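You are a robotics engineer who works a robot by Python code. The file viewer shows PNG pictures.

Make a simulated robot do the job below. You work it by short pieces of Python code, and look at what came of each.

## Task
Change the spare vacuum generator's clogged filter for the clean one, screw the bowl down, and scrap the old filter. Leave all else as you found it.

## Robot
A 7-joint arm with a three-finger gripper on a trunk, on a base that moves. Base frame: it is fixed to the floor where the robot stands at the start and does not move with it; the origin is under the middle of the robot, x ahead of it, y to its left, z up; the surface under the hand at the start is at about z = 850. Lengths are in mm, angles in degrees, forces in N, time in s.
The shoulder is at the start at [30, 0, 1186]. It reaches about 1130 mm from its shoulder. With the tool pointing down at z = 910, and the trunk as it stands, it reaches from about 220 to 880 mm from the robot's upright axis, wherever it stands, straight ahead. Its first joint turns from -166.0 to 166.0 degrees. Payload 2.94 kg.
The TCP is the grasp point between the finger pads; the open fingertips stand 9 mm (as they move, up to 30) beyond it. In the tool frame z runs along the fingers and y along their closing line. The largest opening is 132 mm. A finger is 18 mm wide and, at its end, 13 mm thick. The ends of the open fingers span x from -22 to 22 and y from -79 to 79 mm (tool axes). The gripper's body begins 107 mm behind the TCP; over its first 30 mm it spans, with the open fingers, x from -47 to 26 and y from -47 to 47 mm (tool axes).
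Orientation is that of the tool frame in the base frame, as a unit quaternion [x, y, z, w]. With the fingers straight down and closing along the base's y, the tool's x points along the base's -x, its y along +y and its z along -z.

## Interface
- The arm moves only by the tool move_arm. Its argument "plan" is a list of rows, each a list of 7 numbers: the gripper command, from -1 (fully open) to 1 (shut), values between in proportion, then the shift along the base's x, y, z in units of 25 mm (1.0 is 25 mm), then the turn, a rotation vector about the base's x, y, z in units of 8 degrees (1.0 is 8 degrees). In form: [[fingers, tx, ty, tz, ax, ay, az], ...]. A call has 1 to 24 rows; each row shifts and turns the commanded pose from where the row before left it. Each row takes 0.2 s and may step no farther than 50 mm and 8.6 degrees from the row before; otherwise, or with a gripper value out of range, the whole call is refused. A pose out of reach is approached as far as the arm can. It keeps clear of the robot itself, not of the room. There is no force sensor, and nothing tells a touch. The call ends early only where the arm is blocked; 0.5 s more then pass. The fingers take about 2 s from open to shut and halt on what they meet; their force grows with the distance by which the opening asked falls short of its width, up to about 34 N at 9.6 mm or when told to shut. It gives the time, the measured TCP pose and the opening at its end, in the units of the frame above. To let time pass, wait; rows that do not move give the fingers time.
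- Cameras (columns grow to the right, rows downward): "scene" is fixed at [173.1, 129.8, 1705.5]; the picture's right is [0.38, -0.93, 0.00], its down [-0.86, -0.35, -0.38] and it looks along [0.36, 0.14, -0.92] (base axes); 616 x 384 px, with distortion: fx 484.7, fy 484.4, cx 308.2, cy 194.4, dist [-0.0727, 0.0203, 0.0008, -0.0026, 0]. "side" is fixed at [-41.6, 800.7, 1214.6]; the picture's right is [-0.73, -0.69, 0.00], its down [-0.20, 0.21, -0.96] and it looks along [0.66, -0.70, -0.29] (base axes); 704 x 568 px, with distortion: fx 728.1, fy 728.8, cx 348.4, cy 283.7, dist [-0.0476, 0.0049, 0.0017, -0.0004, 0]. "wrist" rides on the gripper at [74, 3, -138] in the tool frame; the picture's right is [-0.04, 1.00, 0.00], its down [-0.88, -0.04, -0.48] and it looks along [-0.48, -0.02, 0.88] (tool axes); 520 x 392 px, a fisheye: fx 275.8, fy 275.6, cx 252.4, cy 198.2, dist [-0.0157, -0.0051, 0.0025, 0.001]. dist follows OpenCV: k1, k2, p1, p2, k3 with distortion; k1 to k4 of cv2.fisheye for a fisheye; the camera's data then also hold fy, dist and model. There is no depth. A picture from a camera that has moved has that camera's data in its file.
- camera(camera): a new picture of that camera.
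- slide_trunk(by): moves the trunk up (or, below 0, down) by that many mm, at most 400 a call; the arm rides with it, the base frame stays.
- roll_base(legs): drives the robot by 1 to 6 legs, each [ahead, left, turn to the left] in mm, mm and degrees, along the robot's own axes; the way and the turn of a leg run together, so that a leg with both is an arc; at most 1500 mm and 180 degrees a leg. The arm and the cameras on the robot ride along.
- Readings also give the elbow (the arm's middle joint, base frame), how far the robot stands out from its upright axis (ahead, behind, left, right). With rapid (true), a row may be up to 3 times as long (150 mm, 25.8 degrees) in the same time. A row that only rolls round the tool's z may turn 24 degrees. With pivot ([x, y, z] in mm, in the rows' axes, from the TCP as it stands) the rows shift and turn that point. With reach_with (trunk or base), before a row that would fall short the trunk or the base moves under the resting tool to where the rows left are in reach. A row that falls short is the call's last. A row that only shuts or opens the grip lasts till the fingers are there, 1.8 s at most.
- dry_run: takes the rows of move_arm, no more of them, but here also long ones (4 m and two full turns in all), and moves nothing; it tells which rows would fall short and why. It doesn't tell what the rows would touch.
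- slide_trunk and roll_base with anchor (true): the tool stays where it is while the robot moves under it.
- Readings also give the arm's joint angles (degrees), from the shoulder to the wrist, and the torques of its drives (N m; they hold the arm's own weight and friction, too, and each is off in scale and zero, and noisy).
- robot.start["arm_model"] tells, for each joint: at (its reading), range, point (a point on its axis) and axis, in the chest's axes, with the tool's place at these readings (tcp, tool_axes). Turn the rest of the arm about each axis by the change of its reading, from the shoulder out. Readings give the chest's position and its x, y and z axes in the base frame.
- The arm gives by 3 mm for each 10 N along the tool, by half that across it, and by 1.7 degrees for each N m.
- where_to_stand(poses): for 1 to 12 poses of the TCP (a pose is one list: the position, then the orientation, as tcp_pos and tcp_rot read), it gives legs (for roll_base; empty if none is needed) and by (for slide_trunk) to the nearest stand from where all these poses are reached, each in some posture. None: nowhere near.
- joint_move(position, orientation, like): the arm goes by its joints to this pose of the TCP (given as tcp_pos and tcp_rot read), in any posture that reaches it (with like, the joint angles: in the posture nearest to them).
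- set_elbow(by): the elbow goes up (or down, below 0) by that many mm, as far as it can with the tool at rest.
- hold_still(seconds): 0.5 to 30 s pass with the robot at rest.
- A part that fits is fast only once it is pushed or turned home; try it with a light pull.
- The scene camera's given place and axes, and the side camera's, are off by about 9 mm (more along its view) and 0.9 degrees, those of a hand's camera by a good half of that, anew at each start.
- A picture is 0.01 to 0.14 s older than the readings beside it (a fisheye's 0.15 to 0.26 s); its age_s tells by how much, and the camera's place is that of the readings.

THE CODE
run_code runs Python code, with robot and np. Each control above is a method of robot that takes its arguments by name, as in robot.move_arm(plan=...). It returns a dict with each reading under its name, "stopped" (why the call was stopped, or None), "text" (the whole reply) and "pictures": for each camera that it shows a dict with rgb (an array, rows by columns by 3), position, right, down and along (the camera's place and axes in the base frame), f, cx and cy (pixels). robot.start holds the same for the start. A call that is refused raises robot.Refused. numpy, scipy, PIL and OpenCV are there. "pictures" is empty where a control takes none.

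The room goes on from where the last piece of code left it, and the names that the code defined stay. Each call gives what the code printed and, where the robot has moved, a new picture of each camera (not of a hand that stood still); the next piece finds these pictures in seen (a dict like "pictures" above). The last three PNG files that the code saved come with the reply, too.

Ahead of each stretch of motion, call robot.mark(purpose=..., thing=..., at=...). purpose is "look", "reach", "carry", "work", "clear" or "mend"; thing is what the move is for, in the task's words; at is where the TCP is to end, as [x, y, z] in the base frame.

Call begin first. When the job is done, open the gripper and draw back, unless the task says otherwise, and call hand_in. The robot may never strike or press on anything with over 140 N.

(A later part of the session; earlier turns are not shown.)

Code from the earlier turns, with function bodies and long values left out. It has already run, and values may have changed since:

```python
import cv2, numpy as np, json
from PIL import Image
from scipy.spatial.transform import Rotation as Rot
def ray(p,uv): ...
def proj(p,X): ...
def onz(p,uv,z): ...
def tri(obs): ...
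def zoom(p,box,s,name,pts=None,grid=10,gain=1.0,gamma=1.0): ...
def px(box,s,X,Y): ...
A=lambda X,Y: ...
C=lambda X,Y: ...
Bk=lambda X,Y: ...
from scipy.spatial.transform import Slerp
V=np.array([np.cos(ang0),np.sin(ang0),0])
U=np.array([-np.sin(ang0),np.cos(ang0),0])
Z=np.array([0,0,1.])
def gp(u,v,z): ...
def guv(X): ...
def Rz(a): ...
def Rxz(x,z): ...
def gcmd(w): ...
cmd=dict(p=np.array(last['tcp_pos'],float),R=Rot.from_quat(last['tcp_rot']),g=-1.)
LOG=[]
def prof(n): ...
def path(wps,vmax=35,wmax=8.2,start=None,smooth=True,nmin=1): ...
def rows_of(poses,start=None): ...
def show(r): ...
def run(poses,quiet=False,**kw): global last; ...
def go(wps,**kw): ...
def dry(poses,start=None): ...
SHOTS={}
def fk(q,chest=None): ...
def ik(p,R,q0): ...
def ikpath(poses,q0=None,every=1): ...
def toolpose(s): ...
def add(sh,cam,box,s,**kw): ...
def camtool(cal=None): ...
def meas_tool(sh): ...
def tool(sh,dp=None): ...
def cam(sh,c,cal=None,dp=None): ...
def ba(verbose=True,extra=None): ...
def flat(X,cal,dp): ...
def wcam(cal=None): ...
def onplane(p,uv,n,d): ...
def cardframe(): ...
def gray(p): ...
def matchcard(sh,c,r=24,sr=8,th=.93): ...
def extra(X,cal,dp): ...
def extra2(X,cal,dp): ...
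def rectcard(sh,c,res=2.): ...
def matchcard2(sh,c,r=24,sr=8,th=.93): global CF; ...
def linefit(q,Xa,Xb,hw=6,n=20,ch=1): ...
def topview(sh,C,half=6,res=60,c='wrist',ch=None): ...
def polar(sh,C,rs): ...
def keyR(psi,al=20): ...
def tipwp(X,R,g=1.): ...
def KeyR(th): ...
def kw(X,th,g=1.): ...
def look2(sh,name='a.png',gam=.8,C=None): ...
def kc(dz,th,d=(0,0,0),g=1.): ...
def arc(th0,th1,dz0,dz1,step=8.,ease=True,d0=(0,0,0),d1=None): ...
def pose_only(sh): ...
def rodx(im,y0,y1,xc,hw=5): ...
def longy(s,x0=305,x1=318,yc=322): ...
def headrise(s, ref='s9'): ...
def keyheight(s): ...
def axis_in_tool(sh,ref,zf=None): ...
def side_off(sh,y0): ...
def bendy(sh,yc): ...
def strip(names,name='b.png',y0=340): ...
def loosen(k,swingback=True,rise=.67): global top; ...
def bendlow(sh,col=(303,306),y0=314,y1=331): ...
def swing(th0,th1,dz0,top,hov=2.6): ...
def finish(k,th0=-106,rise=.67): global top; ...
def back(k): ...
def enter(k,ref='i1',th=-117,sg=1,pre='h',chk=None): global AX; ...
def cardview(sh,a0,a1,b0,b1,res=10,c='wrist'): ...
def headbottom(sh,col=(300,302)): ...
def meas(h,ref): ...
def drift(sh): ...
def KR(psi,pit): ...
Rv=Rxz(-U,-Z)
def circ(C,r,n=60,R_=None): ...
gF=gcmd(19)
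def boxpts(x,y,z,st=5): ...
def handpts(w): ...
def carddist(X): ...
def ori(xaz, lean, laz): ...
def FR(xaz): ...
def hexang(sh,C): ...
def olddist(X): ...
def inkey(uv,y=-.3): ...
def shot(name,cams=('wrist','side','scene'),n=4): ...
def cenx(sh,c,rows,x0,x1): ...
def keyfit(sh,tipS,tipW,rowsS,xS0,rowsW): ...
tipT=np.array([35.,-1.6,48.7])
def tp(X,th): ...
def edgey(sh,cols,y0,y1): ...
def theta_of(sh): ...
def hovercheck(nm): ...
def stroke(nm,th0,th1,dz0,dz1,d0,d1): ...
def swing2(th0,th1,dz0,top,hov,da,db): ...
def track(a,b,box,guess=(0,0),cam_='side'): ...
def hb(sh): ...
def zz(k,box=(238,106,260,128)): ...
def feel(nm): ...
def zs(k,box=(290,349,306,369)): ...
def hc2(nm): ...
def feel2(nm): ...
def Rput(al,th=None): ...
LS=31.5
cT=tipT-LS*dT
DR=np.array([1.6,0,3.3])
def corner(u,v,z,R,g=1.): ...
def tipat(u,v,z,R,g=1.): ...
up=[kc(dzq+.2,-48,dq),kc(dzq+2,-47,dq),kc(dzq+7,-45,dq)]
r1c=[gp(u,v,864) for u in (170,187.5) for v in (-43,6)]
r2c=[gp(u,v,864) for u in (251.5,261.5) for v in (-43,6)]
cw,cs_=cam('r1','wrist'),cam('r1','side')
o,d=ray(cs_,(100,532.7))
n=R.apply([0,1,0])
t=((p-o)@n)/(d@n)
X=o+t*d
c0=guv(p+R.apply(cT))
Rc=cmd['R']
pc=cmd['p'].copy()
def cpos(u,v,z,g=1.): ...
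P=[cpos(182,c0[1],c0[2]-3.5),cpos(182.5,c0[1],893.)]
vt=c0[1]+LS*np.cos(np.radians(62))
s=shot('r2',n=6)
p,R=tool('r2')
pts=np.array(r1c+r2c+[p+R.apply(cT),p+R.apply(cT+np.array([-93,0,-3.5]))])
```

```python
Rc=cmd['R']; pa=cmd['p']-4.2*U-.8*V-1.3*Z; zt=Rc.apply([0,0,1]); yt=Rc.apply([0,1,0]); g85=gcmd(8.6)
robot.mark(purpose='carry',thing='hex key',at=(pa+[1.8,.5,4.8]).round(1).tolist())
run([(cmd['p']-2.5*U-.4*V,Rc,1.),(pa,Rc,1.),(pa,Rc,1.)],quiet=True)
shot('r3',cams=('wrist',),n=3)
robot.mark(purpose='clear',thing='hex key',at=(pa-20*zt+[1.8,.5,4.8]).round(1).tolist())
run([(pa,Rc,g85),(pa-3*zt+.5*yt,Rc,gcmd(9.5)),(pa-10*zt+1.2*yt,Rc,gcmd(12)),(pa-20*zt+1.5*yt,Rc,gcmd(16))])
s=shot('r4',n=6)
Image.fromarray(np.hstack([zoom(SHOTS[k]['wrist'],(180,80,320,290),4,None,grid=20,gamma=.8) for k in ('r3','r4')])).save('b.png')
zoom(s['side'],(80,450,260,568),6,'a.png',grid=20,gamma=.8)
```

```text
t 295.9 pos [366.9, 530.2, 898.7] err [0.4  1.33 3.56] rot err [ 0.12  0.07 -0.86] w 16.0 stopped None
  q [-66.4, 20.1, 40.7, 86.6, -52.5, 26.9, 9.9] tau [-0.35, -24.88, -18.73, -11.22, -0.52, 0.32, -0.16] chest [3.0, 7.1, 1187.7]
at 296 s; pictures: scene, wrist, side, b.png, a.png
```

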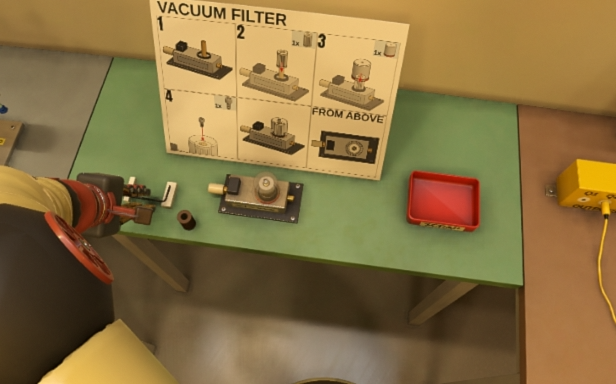

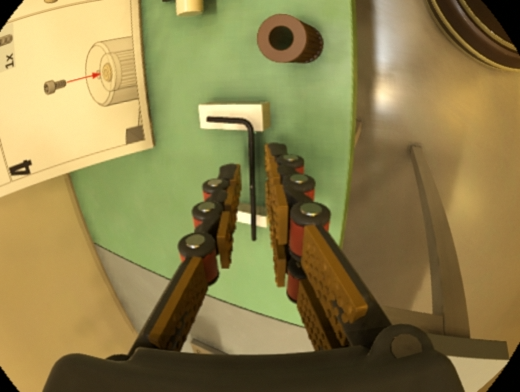

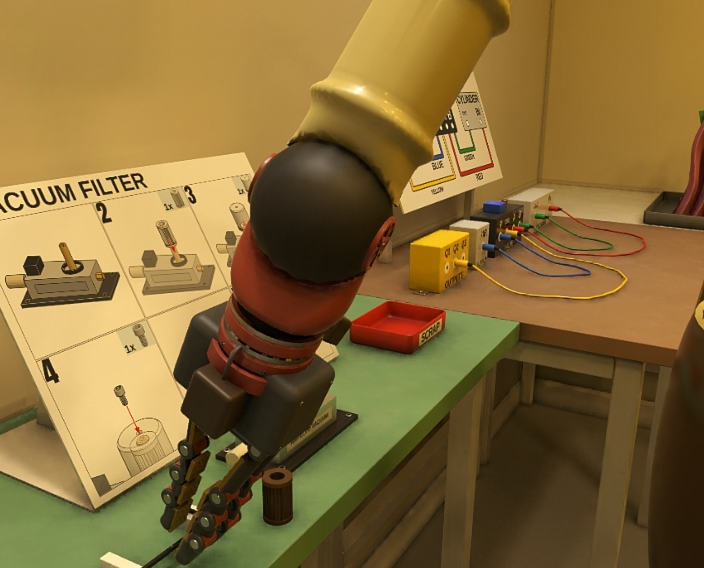

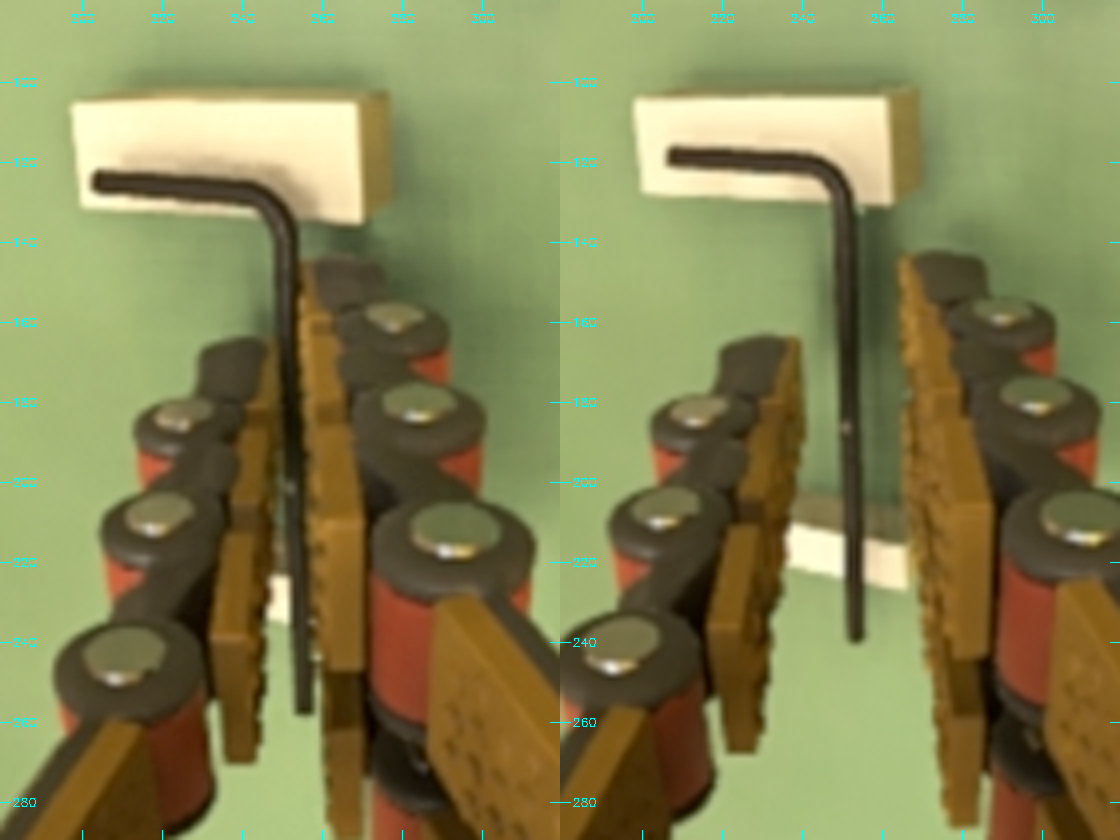

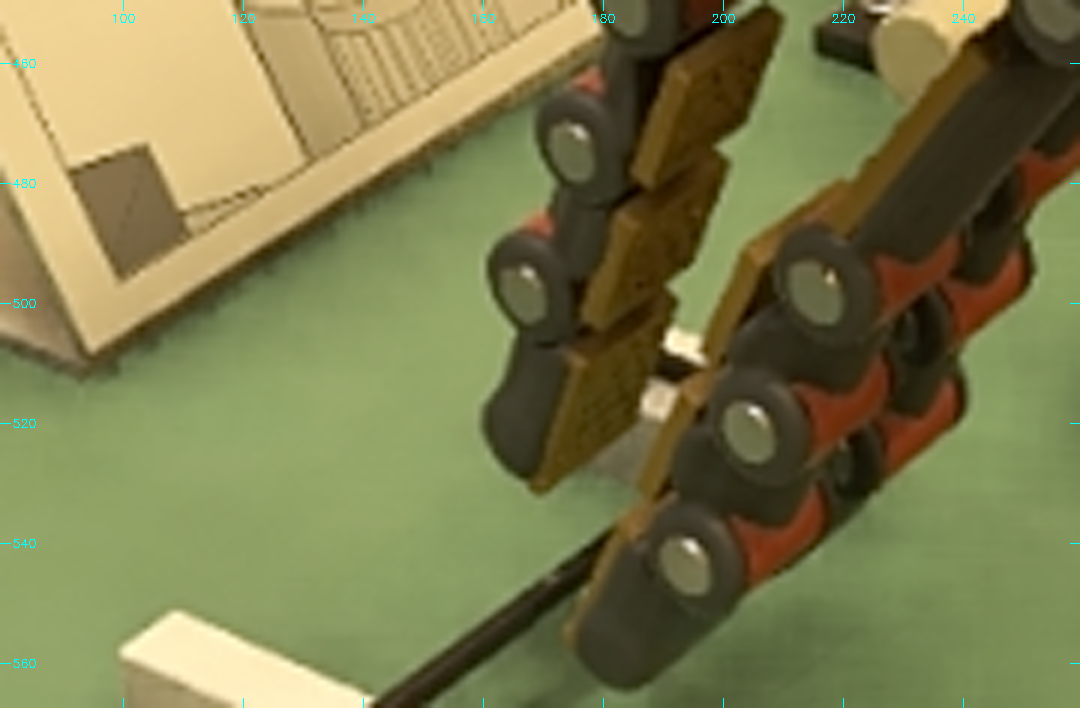

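```python
s=SHOTS['r4']
zoom(s['scene'],(398,162,490,240),10,'a.png',grid=10)
zoom(s['side'],(342,292,456,360),9,'b.png',grid=10)
zoom(s['wrist'],(245,0,335,75),10,'c.png',grid=10,pts=proj(cam('r4','wrist'),np.array([gp(134.8,-67.8,892)])))
print(drift('r4')[0],drift('r4')[1].as_rotvec(degrees=True))
```

```text
[0.99 0.99 3.7 ] [ 0.11  0.03 -0.87]
at 296 s; pictures: a.png, b.png, c.png
```

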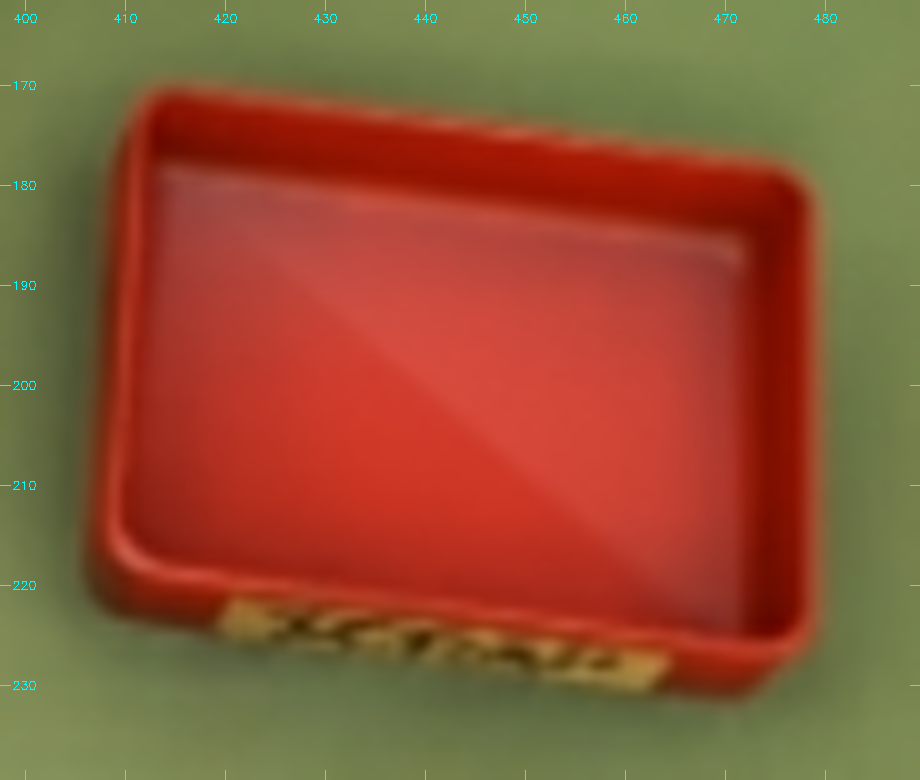

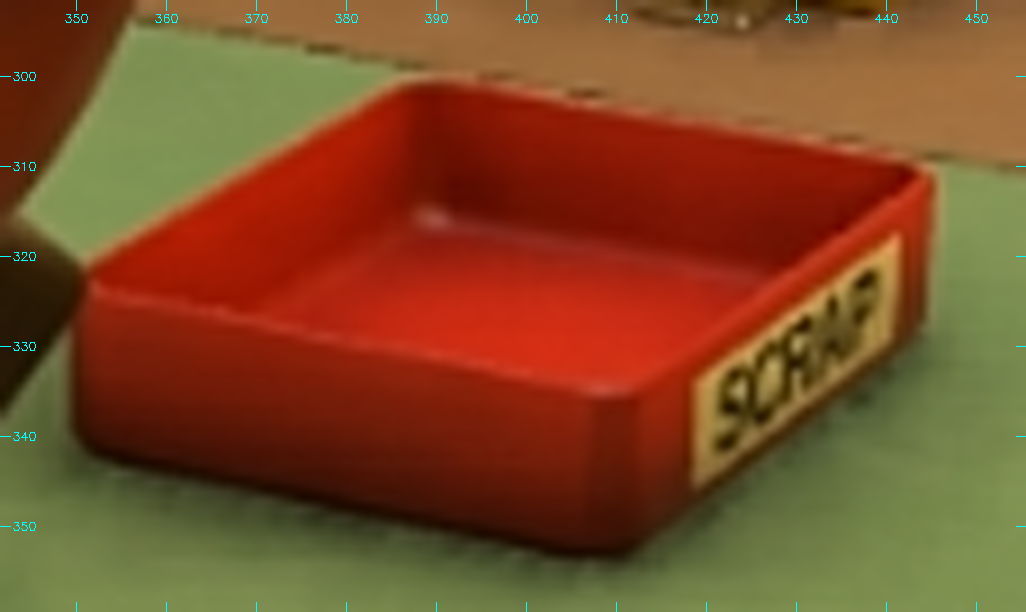

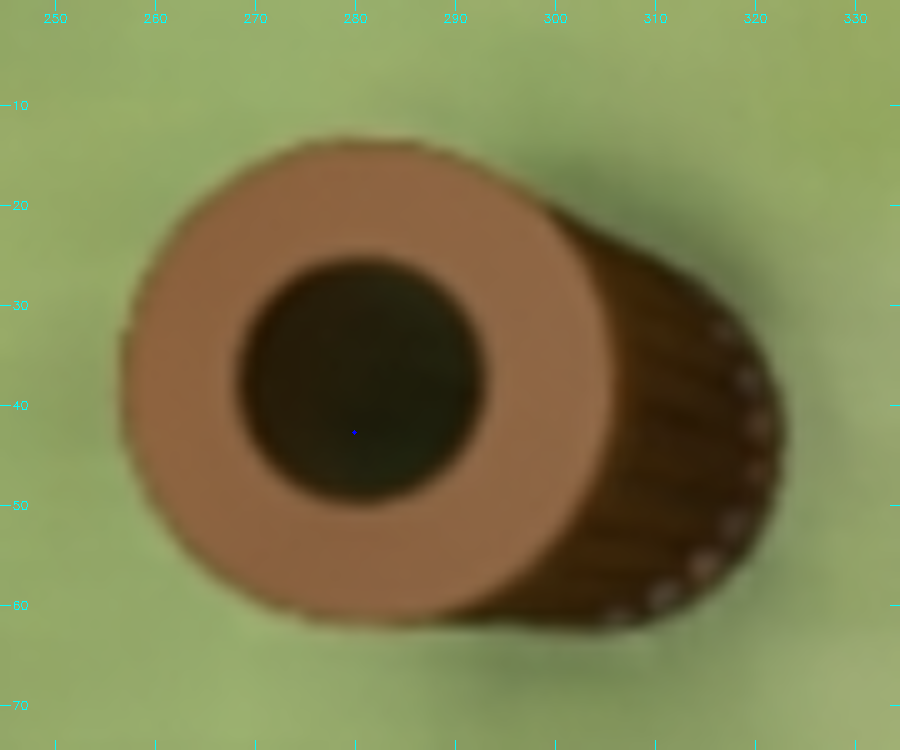

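```python
cs_,cc,cw=cam('r4','side'),cam('r4','scene'),cam('r4','wrist')
for a,b in [((412.5,171.5),(351,322.5)),((477.5,179),(388.5,300.7)),((477.5,225.5),(445,310.5)),((410.3,217),(409,334.8))]:
    X,e=tri([(cc,a),(cs_,b)]); print('rim',guv(X).round(1),e)
X,e=tri([(cc,(471.5,186.3)),(cs_,(389.5,316))]); print('floor',guv(X).round(1),e)
print('bottom',guv(onz(cs_,(408,353.3),851)),guv(onz(cc,(407.5,221.5),851)))
print('old top',guv(onz(cw,(280.7,37.6),892)),tri([(cw,(280.7,37.6)),(cs_,(277.2,475.3))]),guv(tri([(cw,(280.7,37.6)),(cs_,(277.2,475.3))])[0]))
zoom(s['side'],(255,460,300,530),10,'a.png',grid=5)
for i,l in enumerate(LOG):
    c=l['cmd']; g=guv(c['p'])
    if 120<g[0]<150 and g[1]<-50: print(i,round(l['r']['t'],1),g.round(1),guv(np.array(l['r']['tcp_pos'])).round(1),round(c['g'],2),l['r']['grip_width'])
```

```text
rim [-270.4   80.3  880.1] [0.02, 0.02]
rim [-394.2   82.   878.5] [0.22, 0.22]
rim [-393.8  -11.8  878.5] [0.43, 0.43]
rim [-271.    -9.9  878. ] [0.93, 0.93]
floor [-389.9   77.   855.3] [0.22, 0.22]
bottom [-271.71   -8.1   851.  ] [-271.19   -9.74  851.  ]
old top [132.2  -68.34 892.  ] (array([372.18, 443.24, 890.92]), [0.43, 0.43]) [131.91 -68.35 890.92]
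55 141.3 [133.  -68.  901.2] [132.8 -66.2 899.2] 0.71 24.7
56 142.4 [133.  -68.  900.4] [133.9 -67.3 900.2] 0.42 38.2
at 296 s; pictures: a.png
```

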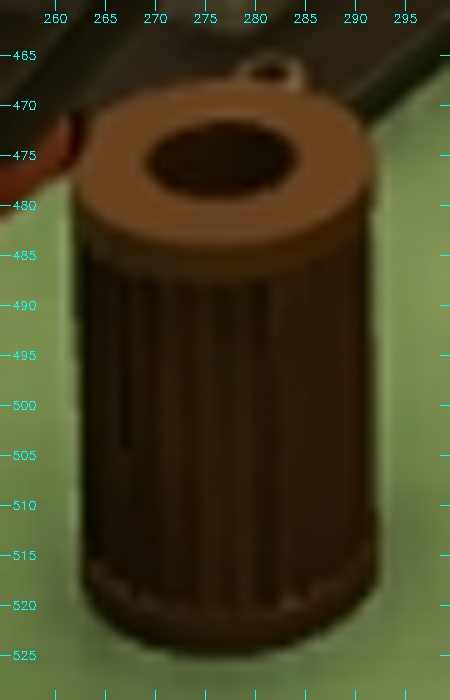

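```python
DR=np.array([1.4,.6,3.7]); Rcorr=Rot.from_rotvec([0,0,.85],degrees=True)
Rvv=Rcorr*Rv; sl=Slerp([0,1],Rot.concatenate([cmd['R'],Rvv]))
def tw(u,v,z,R,g): return (gp(u,v,z)-DR,R,g)
wps=[tw(206,-58,913,sl(.35),gcmd(30)),tw(180,-67,920,sl(.85),gcmd(44)),tw(150,-68,914,Rvv,gcmd(44)),tw(135,-68,905,Rvv,gcmd(44)),tw(133,-68,900,Rvv,gcmd(42))]
P=path(wps,vmax=[16,22,22,14,7],wmax=7.5); print(len(P))
for p_,R_,g_ in P: print(guv(p_+DR).round(0),round(66*(1-g_)),round((p_+DR+R_.apply(handpts(66*(1-g_))))[:,2].min()),end=' | ')
robot.mark(purpose='reach',thing='old filter',at=(P[-1][0]+DR).round(1).tolist())
run(P)
s=shot('o1',n=4); p,R=tool('o1'); print(guv(p))
zoom(s['side'],(225,400,335,535),6,'a.png',grid=10,gamma=.8)
zoom(s['wrist'],(170,110,340,290),5,'b.png',grid=20,gamma=.8,pts=proj(cam('o1','wrist'),np.array([np.r_[p[:2],891.5]])))
```

```text
9
[214. -53. 902.] 20 863 | [209. -56. 909.] 27 870 | [197. -61. 915.] 35 878 | [183. -66. 919.] 42 885 | [165. -68. 917.] 44 886 | [147. -68. 912.] 44 882 | [137. -68. 906.] 44 876 | [134. -68. 902.] 43 872 | [133. -68. 900.] 42 870 | t 298.2 pos [372.3, 443.0, 901.1] err [ 1.44 -0.78  4.8 ] rot err [-0.04  0.32 -0.93] w 41.7 stopped None
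  q [-52.2, 25.0, 26.6, 95.5, 0.4, 32.7, -52.3] tau [-0.2, -25.1, -17.93, -9.7, -0.15, 0.12, -0.14] chest [3.1, 5.2, 1187.5]
[132.12 -67.58 900.98]
at 298 s; pictures: scene, wrist, side, a.png, b.png
```

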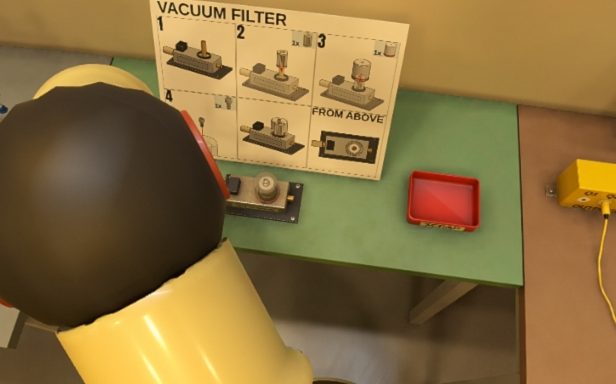

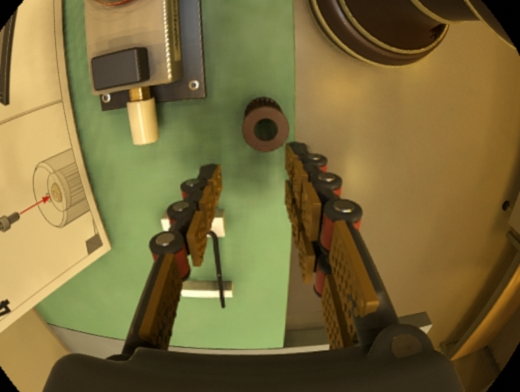

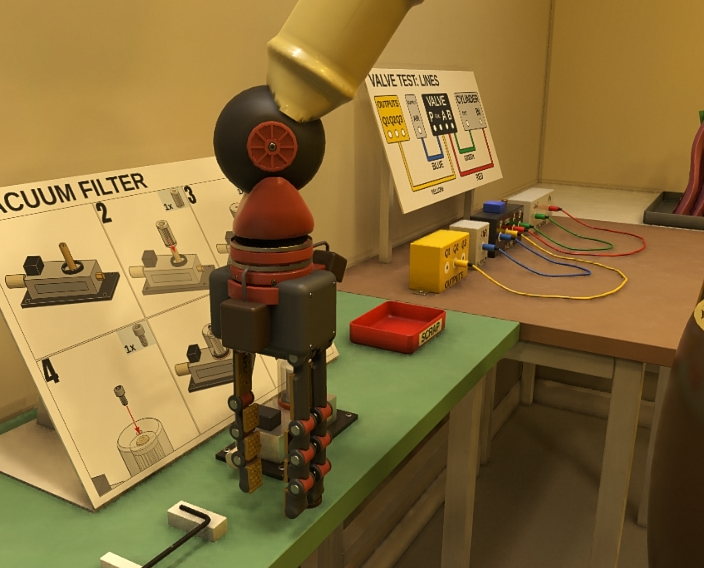

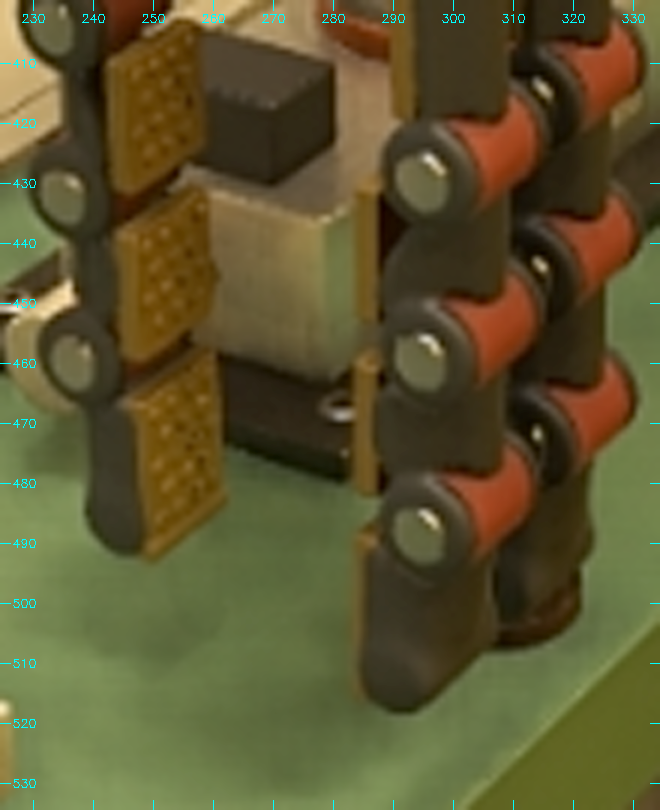

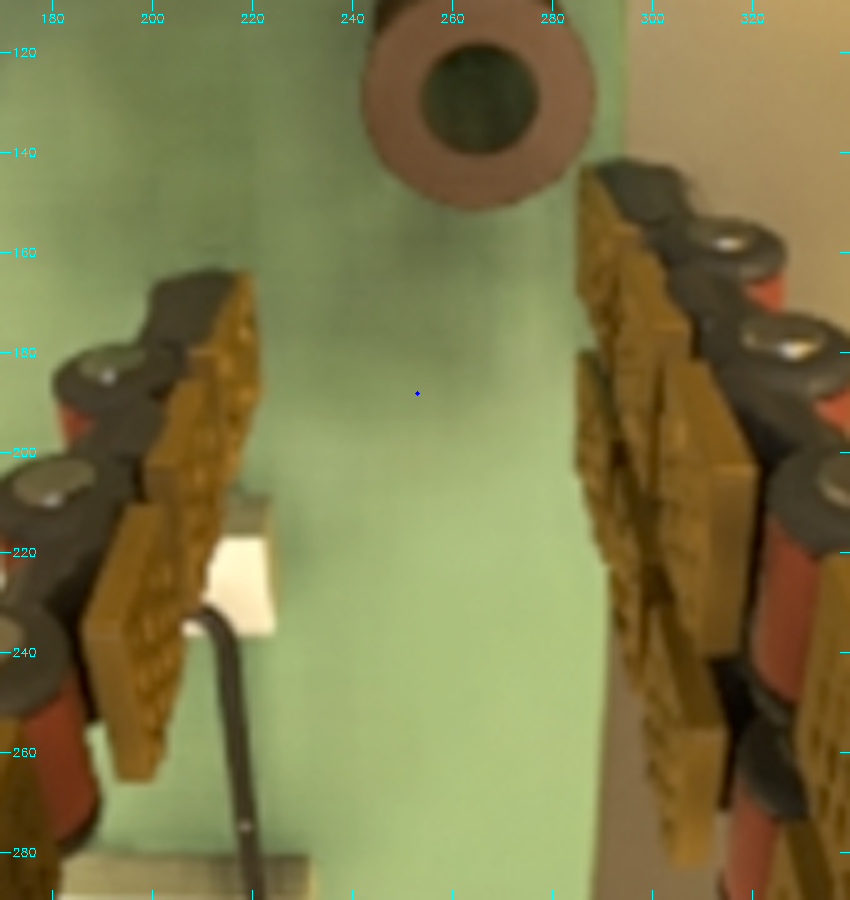

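```python
last=robot.hold_still(seconds=.5)
s=shot('o2',n=4); p,R=tool('o2'); print(guv(p))
zoom(s['wrist'],(225,85,325,175),9,'b.png',grid=10,gamma=.8)
zoom(s['side'],(280,470,345,530),12,'a.png',grid=5,gamma=.7)
print(track('o1','o2',(240,100,290,155),(0,0),'wrist'))
print(guv(onz(cam('o2','wrist'),(265.3,129.3),891.5)))
print([guv(onz(cam('o2','wrist'),uv,851)).round(1) for uv in [(294,100),(294.5,130),(289,240)]])
```

```text
[132.26 -67.45 901.08]
(array([-0.1 , -0.66]), np.float64(2.6))
[ 96.56 -75.71 891.5 ]
[array([ 86.8, -97.2, 851. ]), array([108.3, -97.6, 851. ]), array([204.1, -95.6, 851. ])]
at 299 s; pictures: scene, wrist, side, b.png, a.png
```

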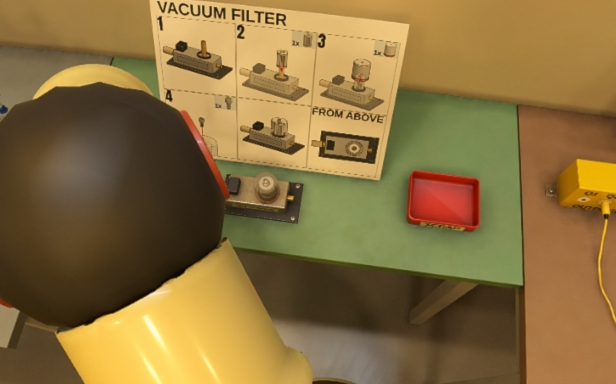

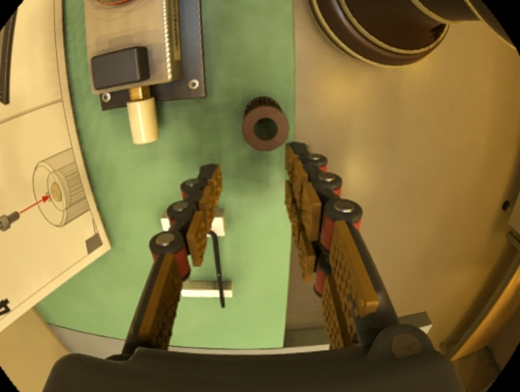

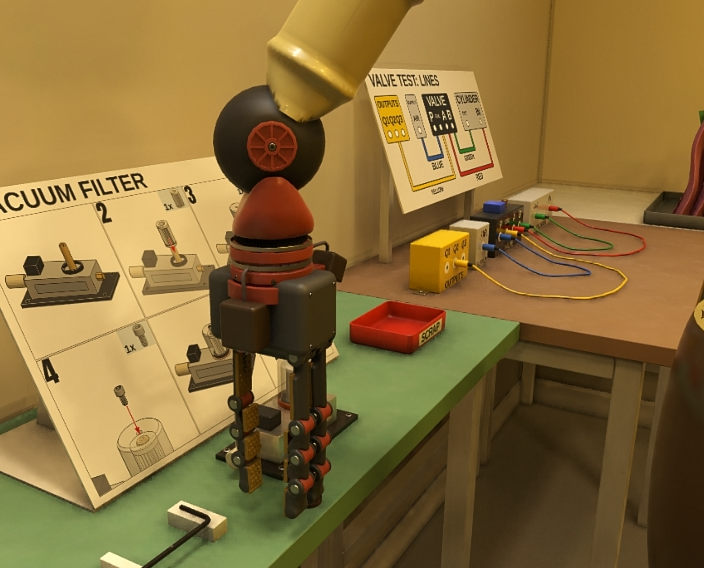

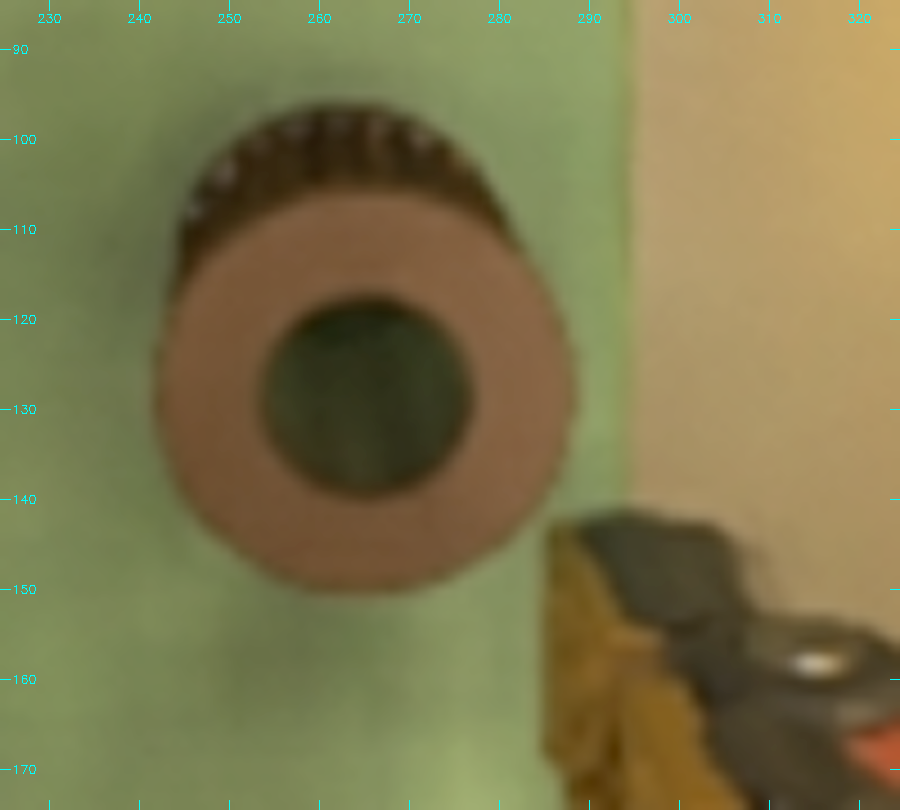

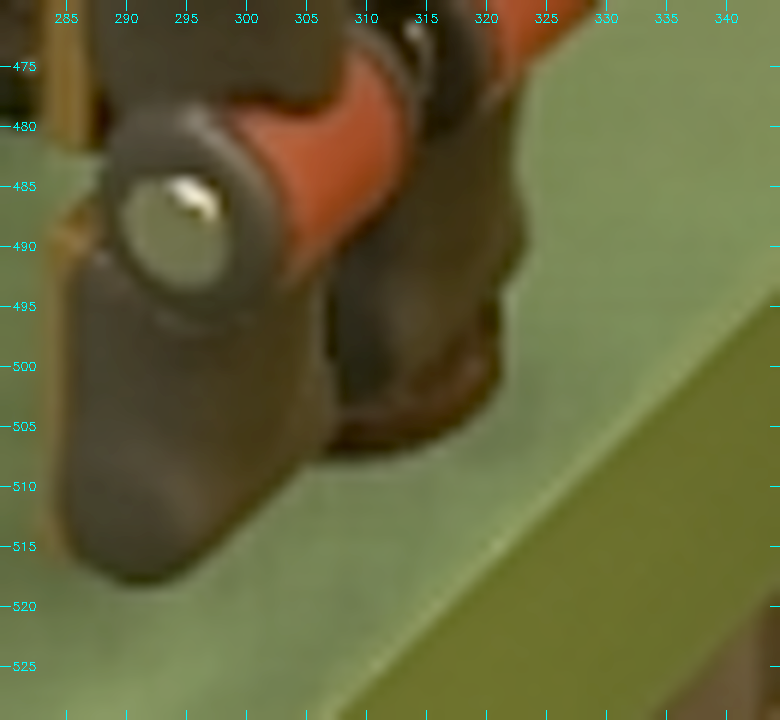

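```python
p,R=tool('o2'); c0=guv(p); pc=cmd['p'].copy(); Rc=cmd['R']; g42=cmd['g']
def rel(u,v,z,g): return (pc+gp(u,v,z)-gp(*c0),Rc,g)
P=[rel(c0[0],-71.5,901,g42),rel(131,-75.7,901,g42),rel(125,-75.9,900.7,g42),rel(115,-75.8,900.3,g42),rel(105,-75.8,900,g42),rel(98.5,-75.8,900,g42),rel(96.4,-75.8,900,g42)]
robot.mark(purpose='mend',thing='old filter',at=gp(96.4,-75.8,900).round(1).tolist())
run(P+[P[-1]])
s=shot('o3',cams=('wrist','side'),n=4); p,R=tool('o3'); print(guv(p))
zoom(s['wrist'],(170,110,340,290),5,'b.png',grid=20,gamma=.8,pts=proj(cam('o3','wrist'),np.array([np.r_[p[:2],891.5]])))
```

```text
t 300.4 pos [371.9, 407.9, 899.1] err [0.28 0.93 3.88] rot err [-0.02  0.16 -0.93] w 41.7 stopped None
  q [-49.9, 22.0, 28.2, 99.4, 0.5, 30.2, -54.8] tau [0.53, -23.1, -17.01, -8.56, -0.03, -0.08, -0.04] chest [3.1, 4.8, 1187.5]
[ 97.17 -76.81 898.67]
at 300 s; pictures: scene, wrist, side, b.png
```

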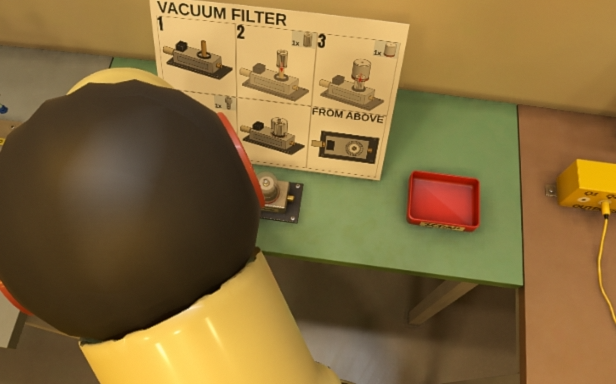

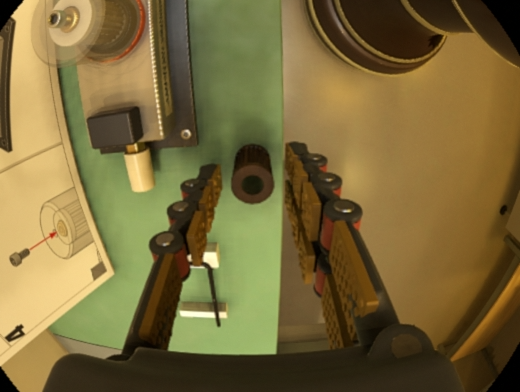

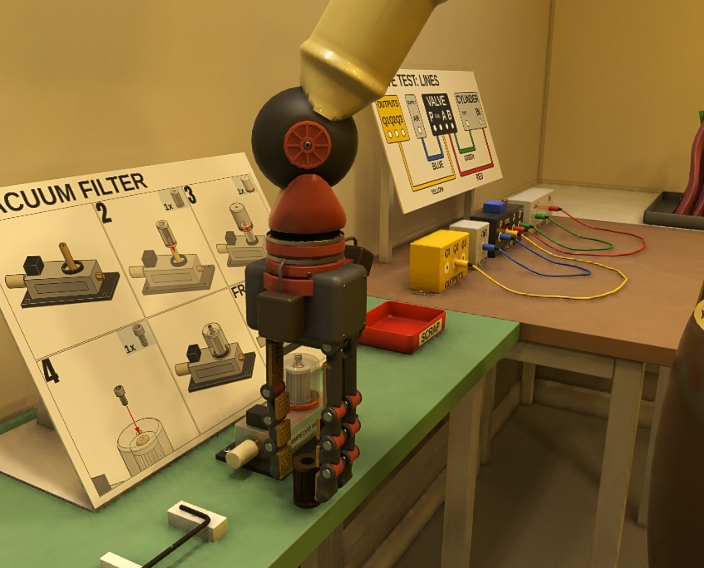

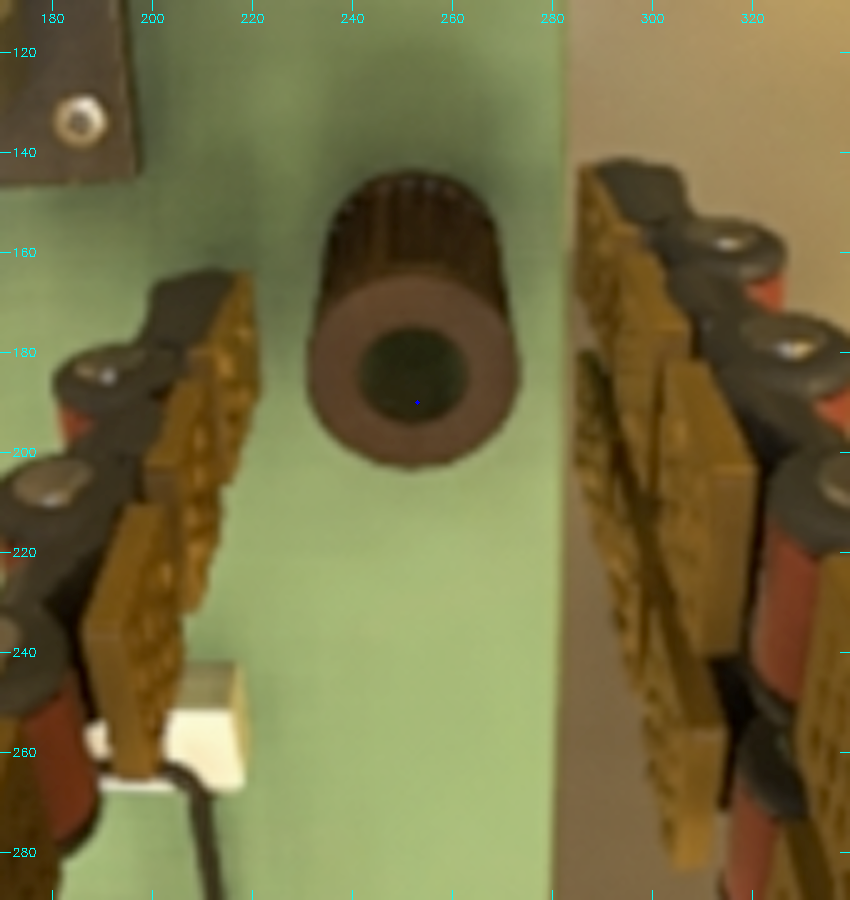

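```python
Rc=cmd['R']; pg=cmd['p']-2*U+.4*V
robot.mark(purpose='reach',thing='old filter',at=gp(95,-76.2,899).round(1).tolist())
run([(pg,Rc,g42),(pg,Rc,gF)])
w=last['grip_width']; shot('o4',cams=('wrist',),n=3); p,R=tool('o4'); DR=drift('o4')[0]; print(w,guv(p),DR)
zg=p[2]
wps=[tw(93,-76,zg+22,Rc,gF),tw(60,-75,zg+44,Rc,gF),tw(-70,-68,zg+50,Rc,gF),tw(-200,-28,zg+52,Rc,gF),tw(-305,22,zg+46,Rc,gF),tw(-330,34,zg+28,Rc,gF),tw(-332,35,zg+12,Rc,gF),tw(-332,35,zg+4.6,Rc,gF)]
P=path(wps,vmax=[18,36,46,46,40,24,14,6]); print(len(P),min(carddist(p_+DR+R_.apply(handpts(25))) for p_,R_,g_ in P))
print(ikpath(P)[[0,-1]].round(0))
if 23<w<27:
    robot.mark(purpose='carry',thing='old filter',at=(P[-1][0]+DR).round(1).tolist())
    run(P+[P[-1]])
    s=shot('o5',n=4); p,R=tool('o5'); print(guv(p),p[2]-zg)
    zoom(s['side'],(342,260,456,360),8,'a.png',grid=10)
    zoom(s['wrist'],(130,50,380,290),4,'b.png',grid=20,gamma=.8)
```

```text
t 301.7 pos [373.7, 406.4, 898.8] err [1.2  1.26 3.58] rot err [-0.11  0.23 -0.93] w 24.7 stopped None
  q [-49.7, 22.0, 28.2, 99.5, 0.4, 30.2, -55.0] tau [0.31, -23.49, -17.13, -9.42, -0.15, -0.04, -0.13] chest [3.1, 4.9, 1187.5]
24.7 [ 95.25 -76.07 898.86] [1.26 0.67 3.64]
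17 69.6625388285763
[[ -49.   22.   28.   99.    0.   30.  -56.]
 [  -2.   26.   27.   95.    0.   33. -104.]]
t 305.6 pos [586.1, 18.8, 904.2] err [0.44 0.24 4.38] rot err [-0.11  0.23 -0.93] w 24.7 stopped None
  q [-1.8, 23.7, 27.8, 95.2, 0.0, 33.3, -102.5] tau [0.37, -25.1, -17.73, -9.63, -0.06, -0.01, -0.02] chest [5.7, 1.5, 1186.6]
[-332.36   34.88  904.62] 5.755339966912516
at 306 s; pictures: scene, wrist, side, a.png, b.png
```

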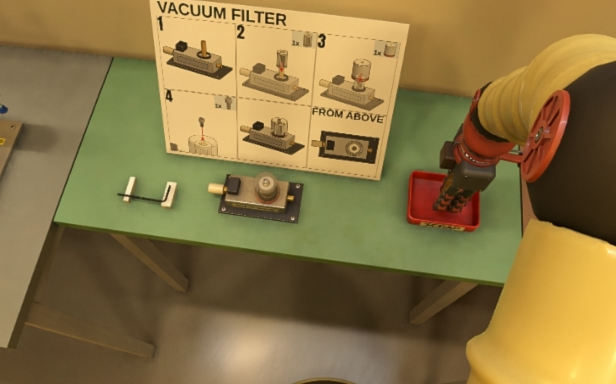

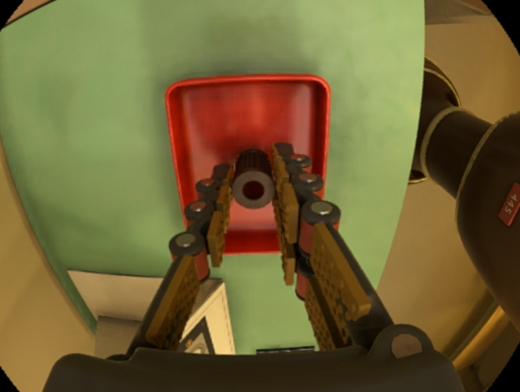

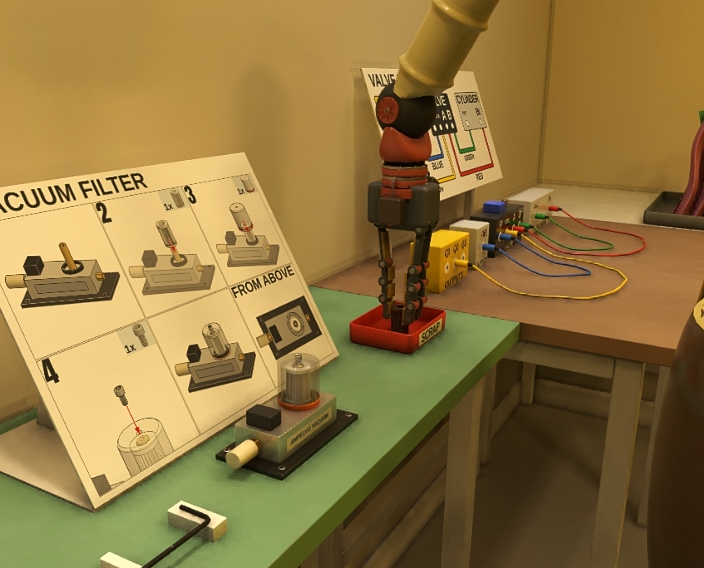

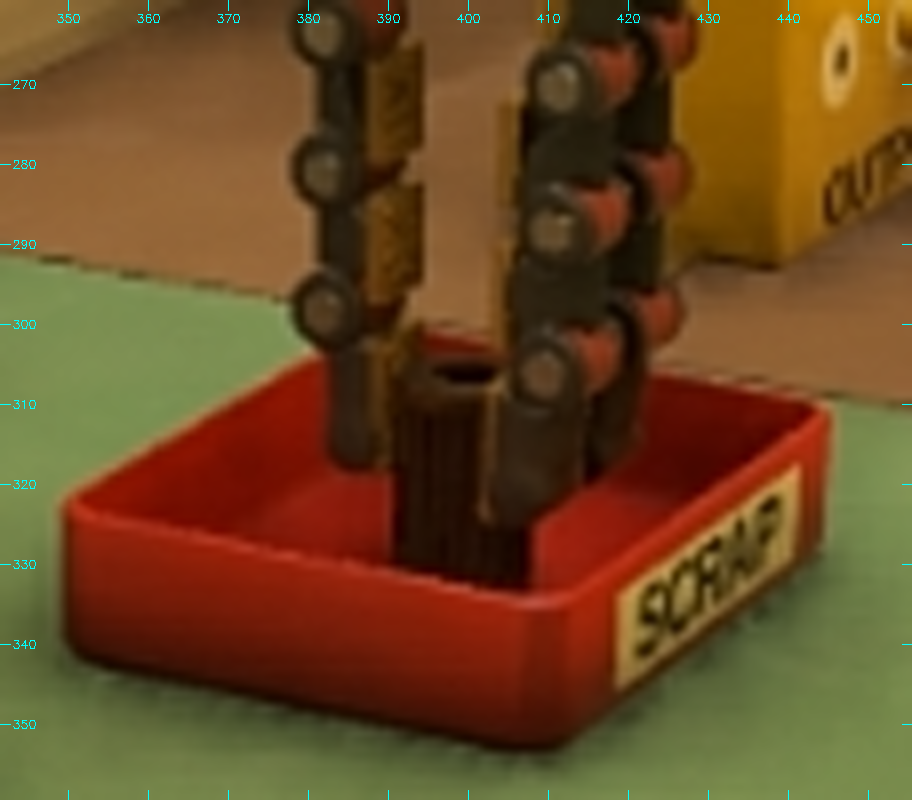

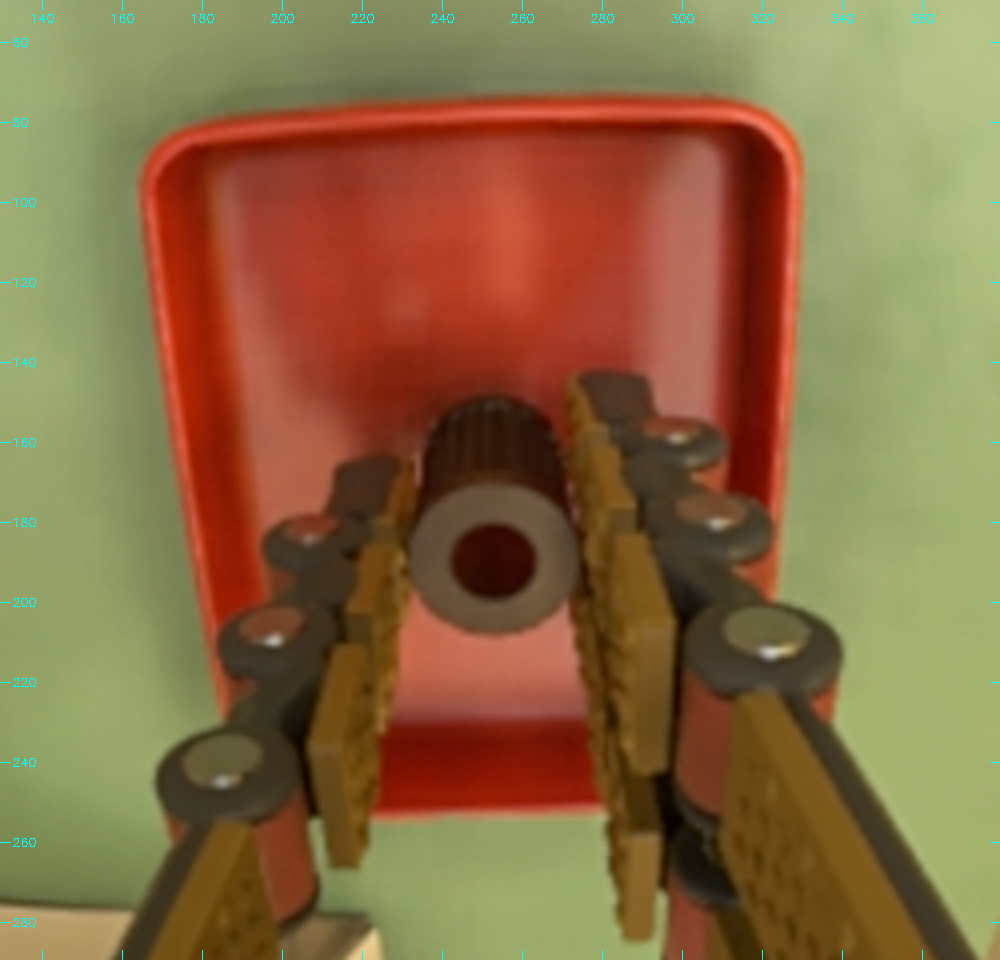

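```python
pd=cmd['p']-2.6*Z; g44=gcmd(44)
robot.mark(purpose='carry',thing='old filter',at=gp(-332,35,902).round(1).tolist())
run([(pd,Rc,gF)],quiet=True)
end=pd+120*Z-50*V
robot.mark(purpose='clear',thing='old filter',at=(end+[.5,.3,4.3]).round(1).tolist())
run([(pd,Rc,g44)],quiet=True); print(last['grip_width'])
assert last['grip_width']>38
P=path([(pd+32*Z,Rc,g44),(pd+70*Z-10*V,Rc,gcmd(100)),(end,Rc,-1.)],vmax=[16,28,28])
run(P+[P[-1]])
s=shot('fin',n=6)
Image.fromarray(np.hstack([zoom(SHOTS[k]['side'],(205,335,370,485),4,None,grid=0) for k in ('s0','fin')])).save('a.png')
Image.fromarray(np.vstack([zoom(SHOTS[k]['scene'],(0,0,616,300),2,None,grid=0) for k in ('s0','fin')])).save('b.png')
Image.fromarray(np.hstack([SHOTS[k]['side']['rgb'] for k in ('s0','fin')])).save('c.png')
print(headbottom('fin'),headbottom('s0'))
```

```text
44.2
t 309.1 pos [537.6, 6.9, 1020.6] err [0.39 0.69 3.38] rot err [ 0.    0.   -0.93] w 132.1 stopped None
  q [-0.6, 9.2, 24.7, 104.1, 0.1, 41.9, -103.8] tau [-0.23, -20.11, -17.27, -11.67, -0.15, 0.17, -0.06] chest [5.7, 1.7, 1186.3]
[186, 184, 184, 186, 182, 148, 119, 101, 96, 76, 75, 79, 107] [193, 190, 191, 192, 166, 154, 120, 97, 86, 62, 61, 67, 106]
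at 309 s; pictures: scene, wrist, side, a.png, b.png, c.png
```

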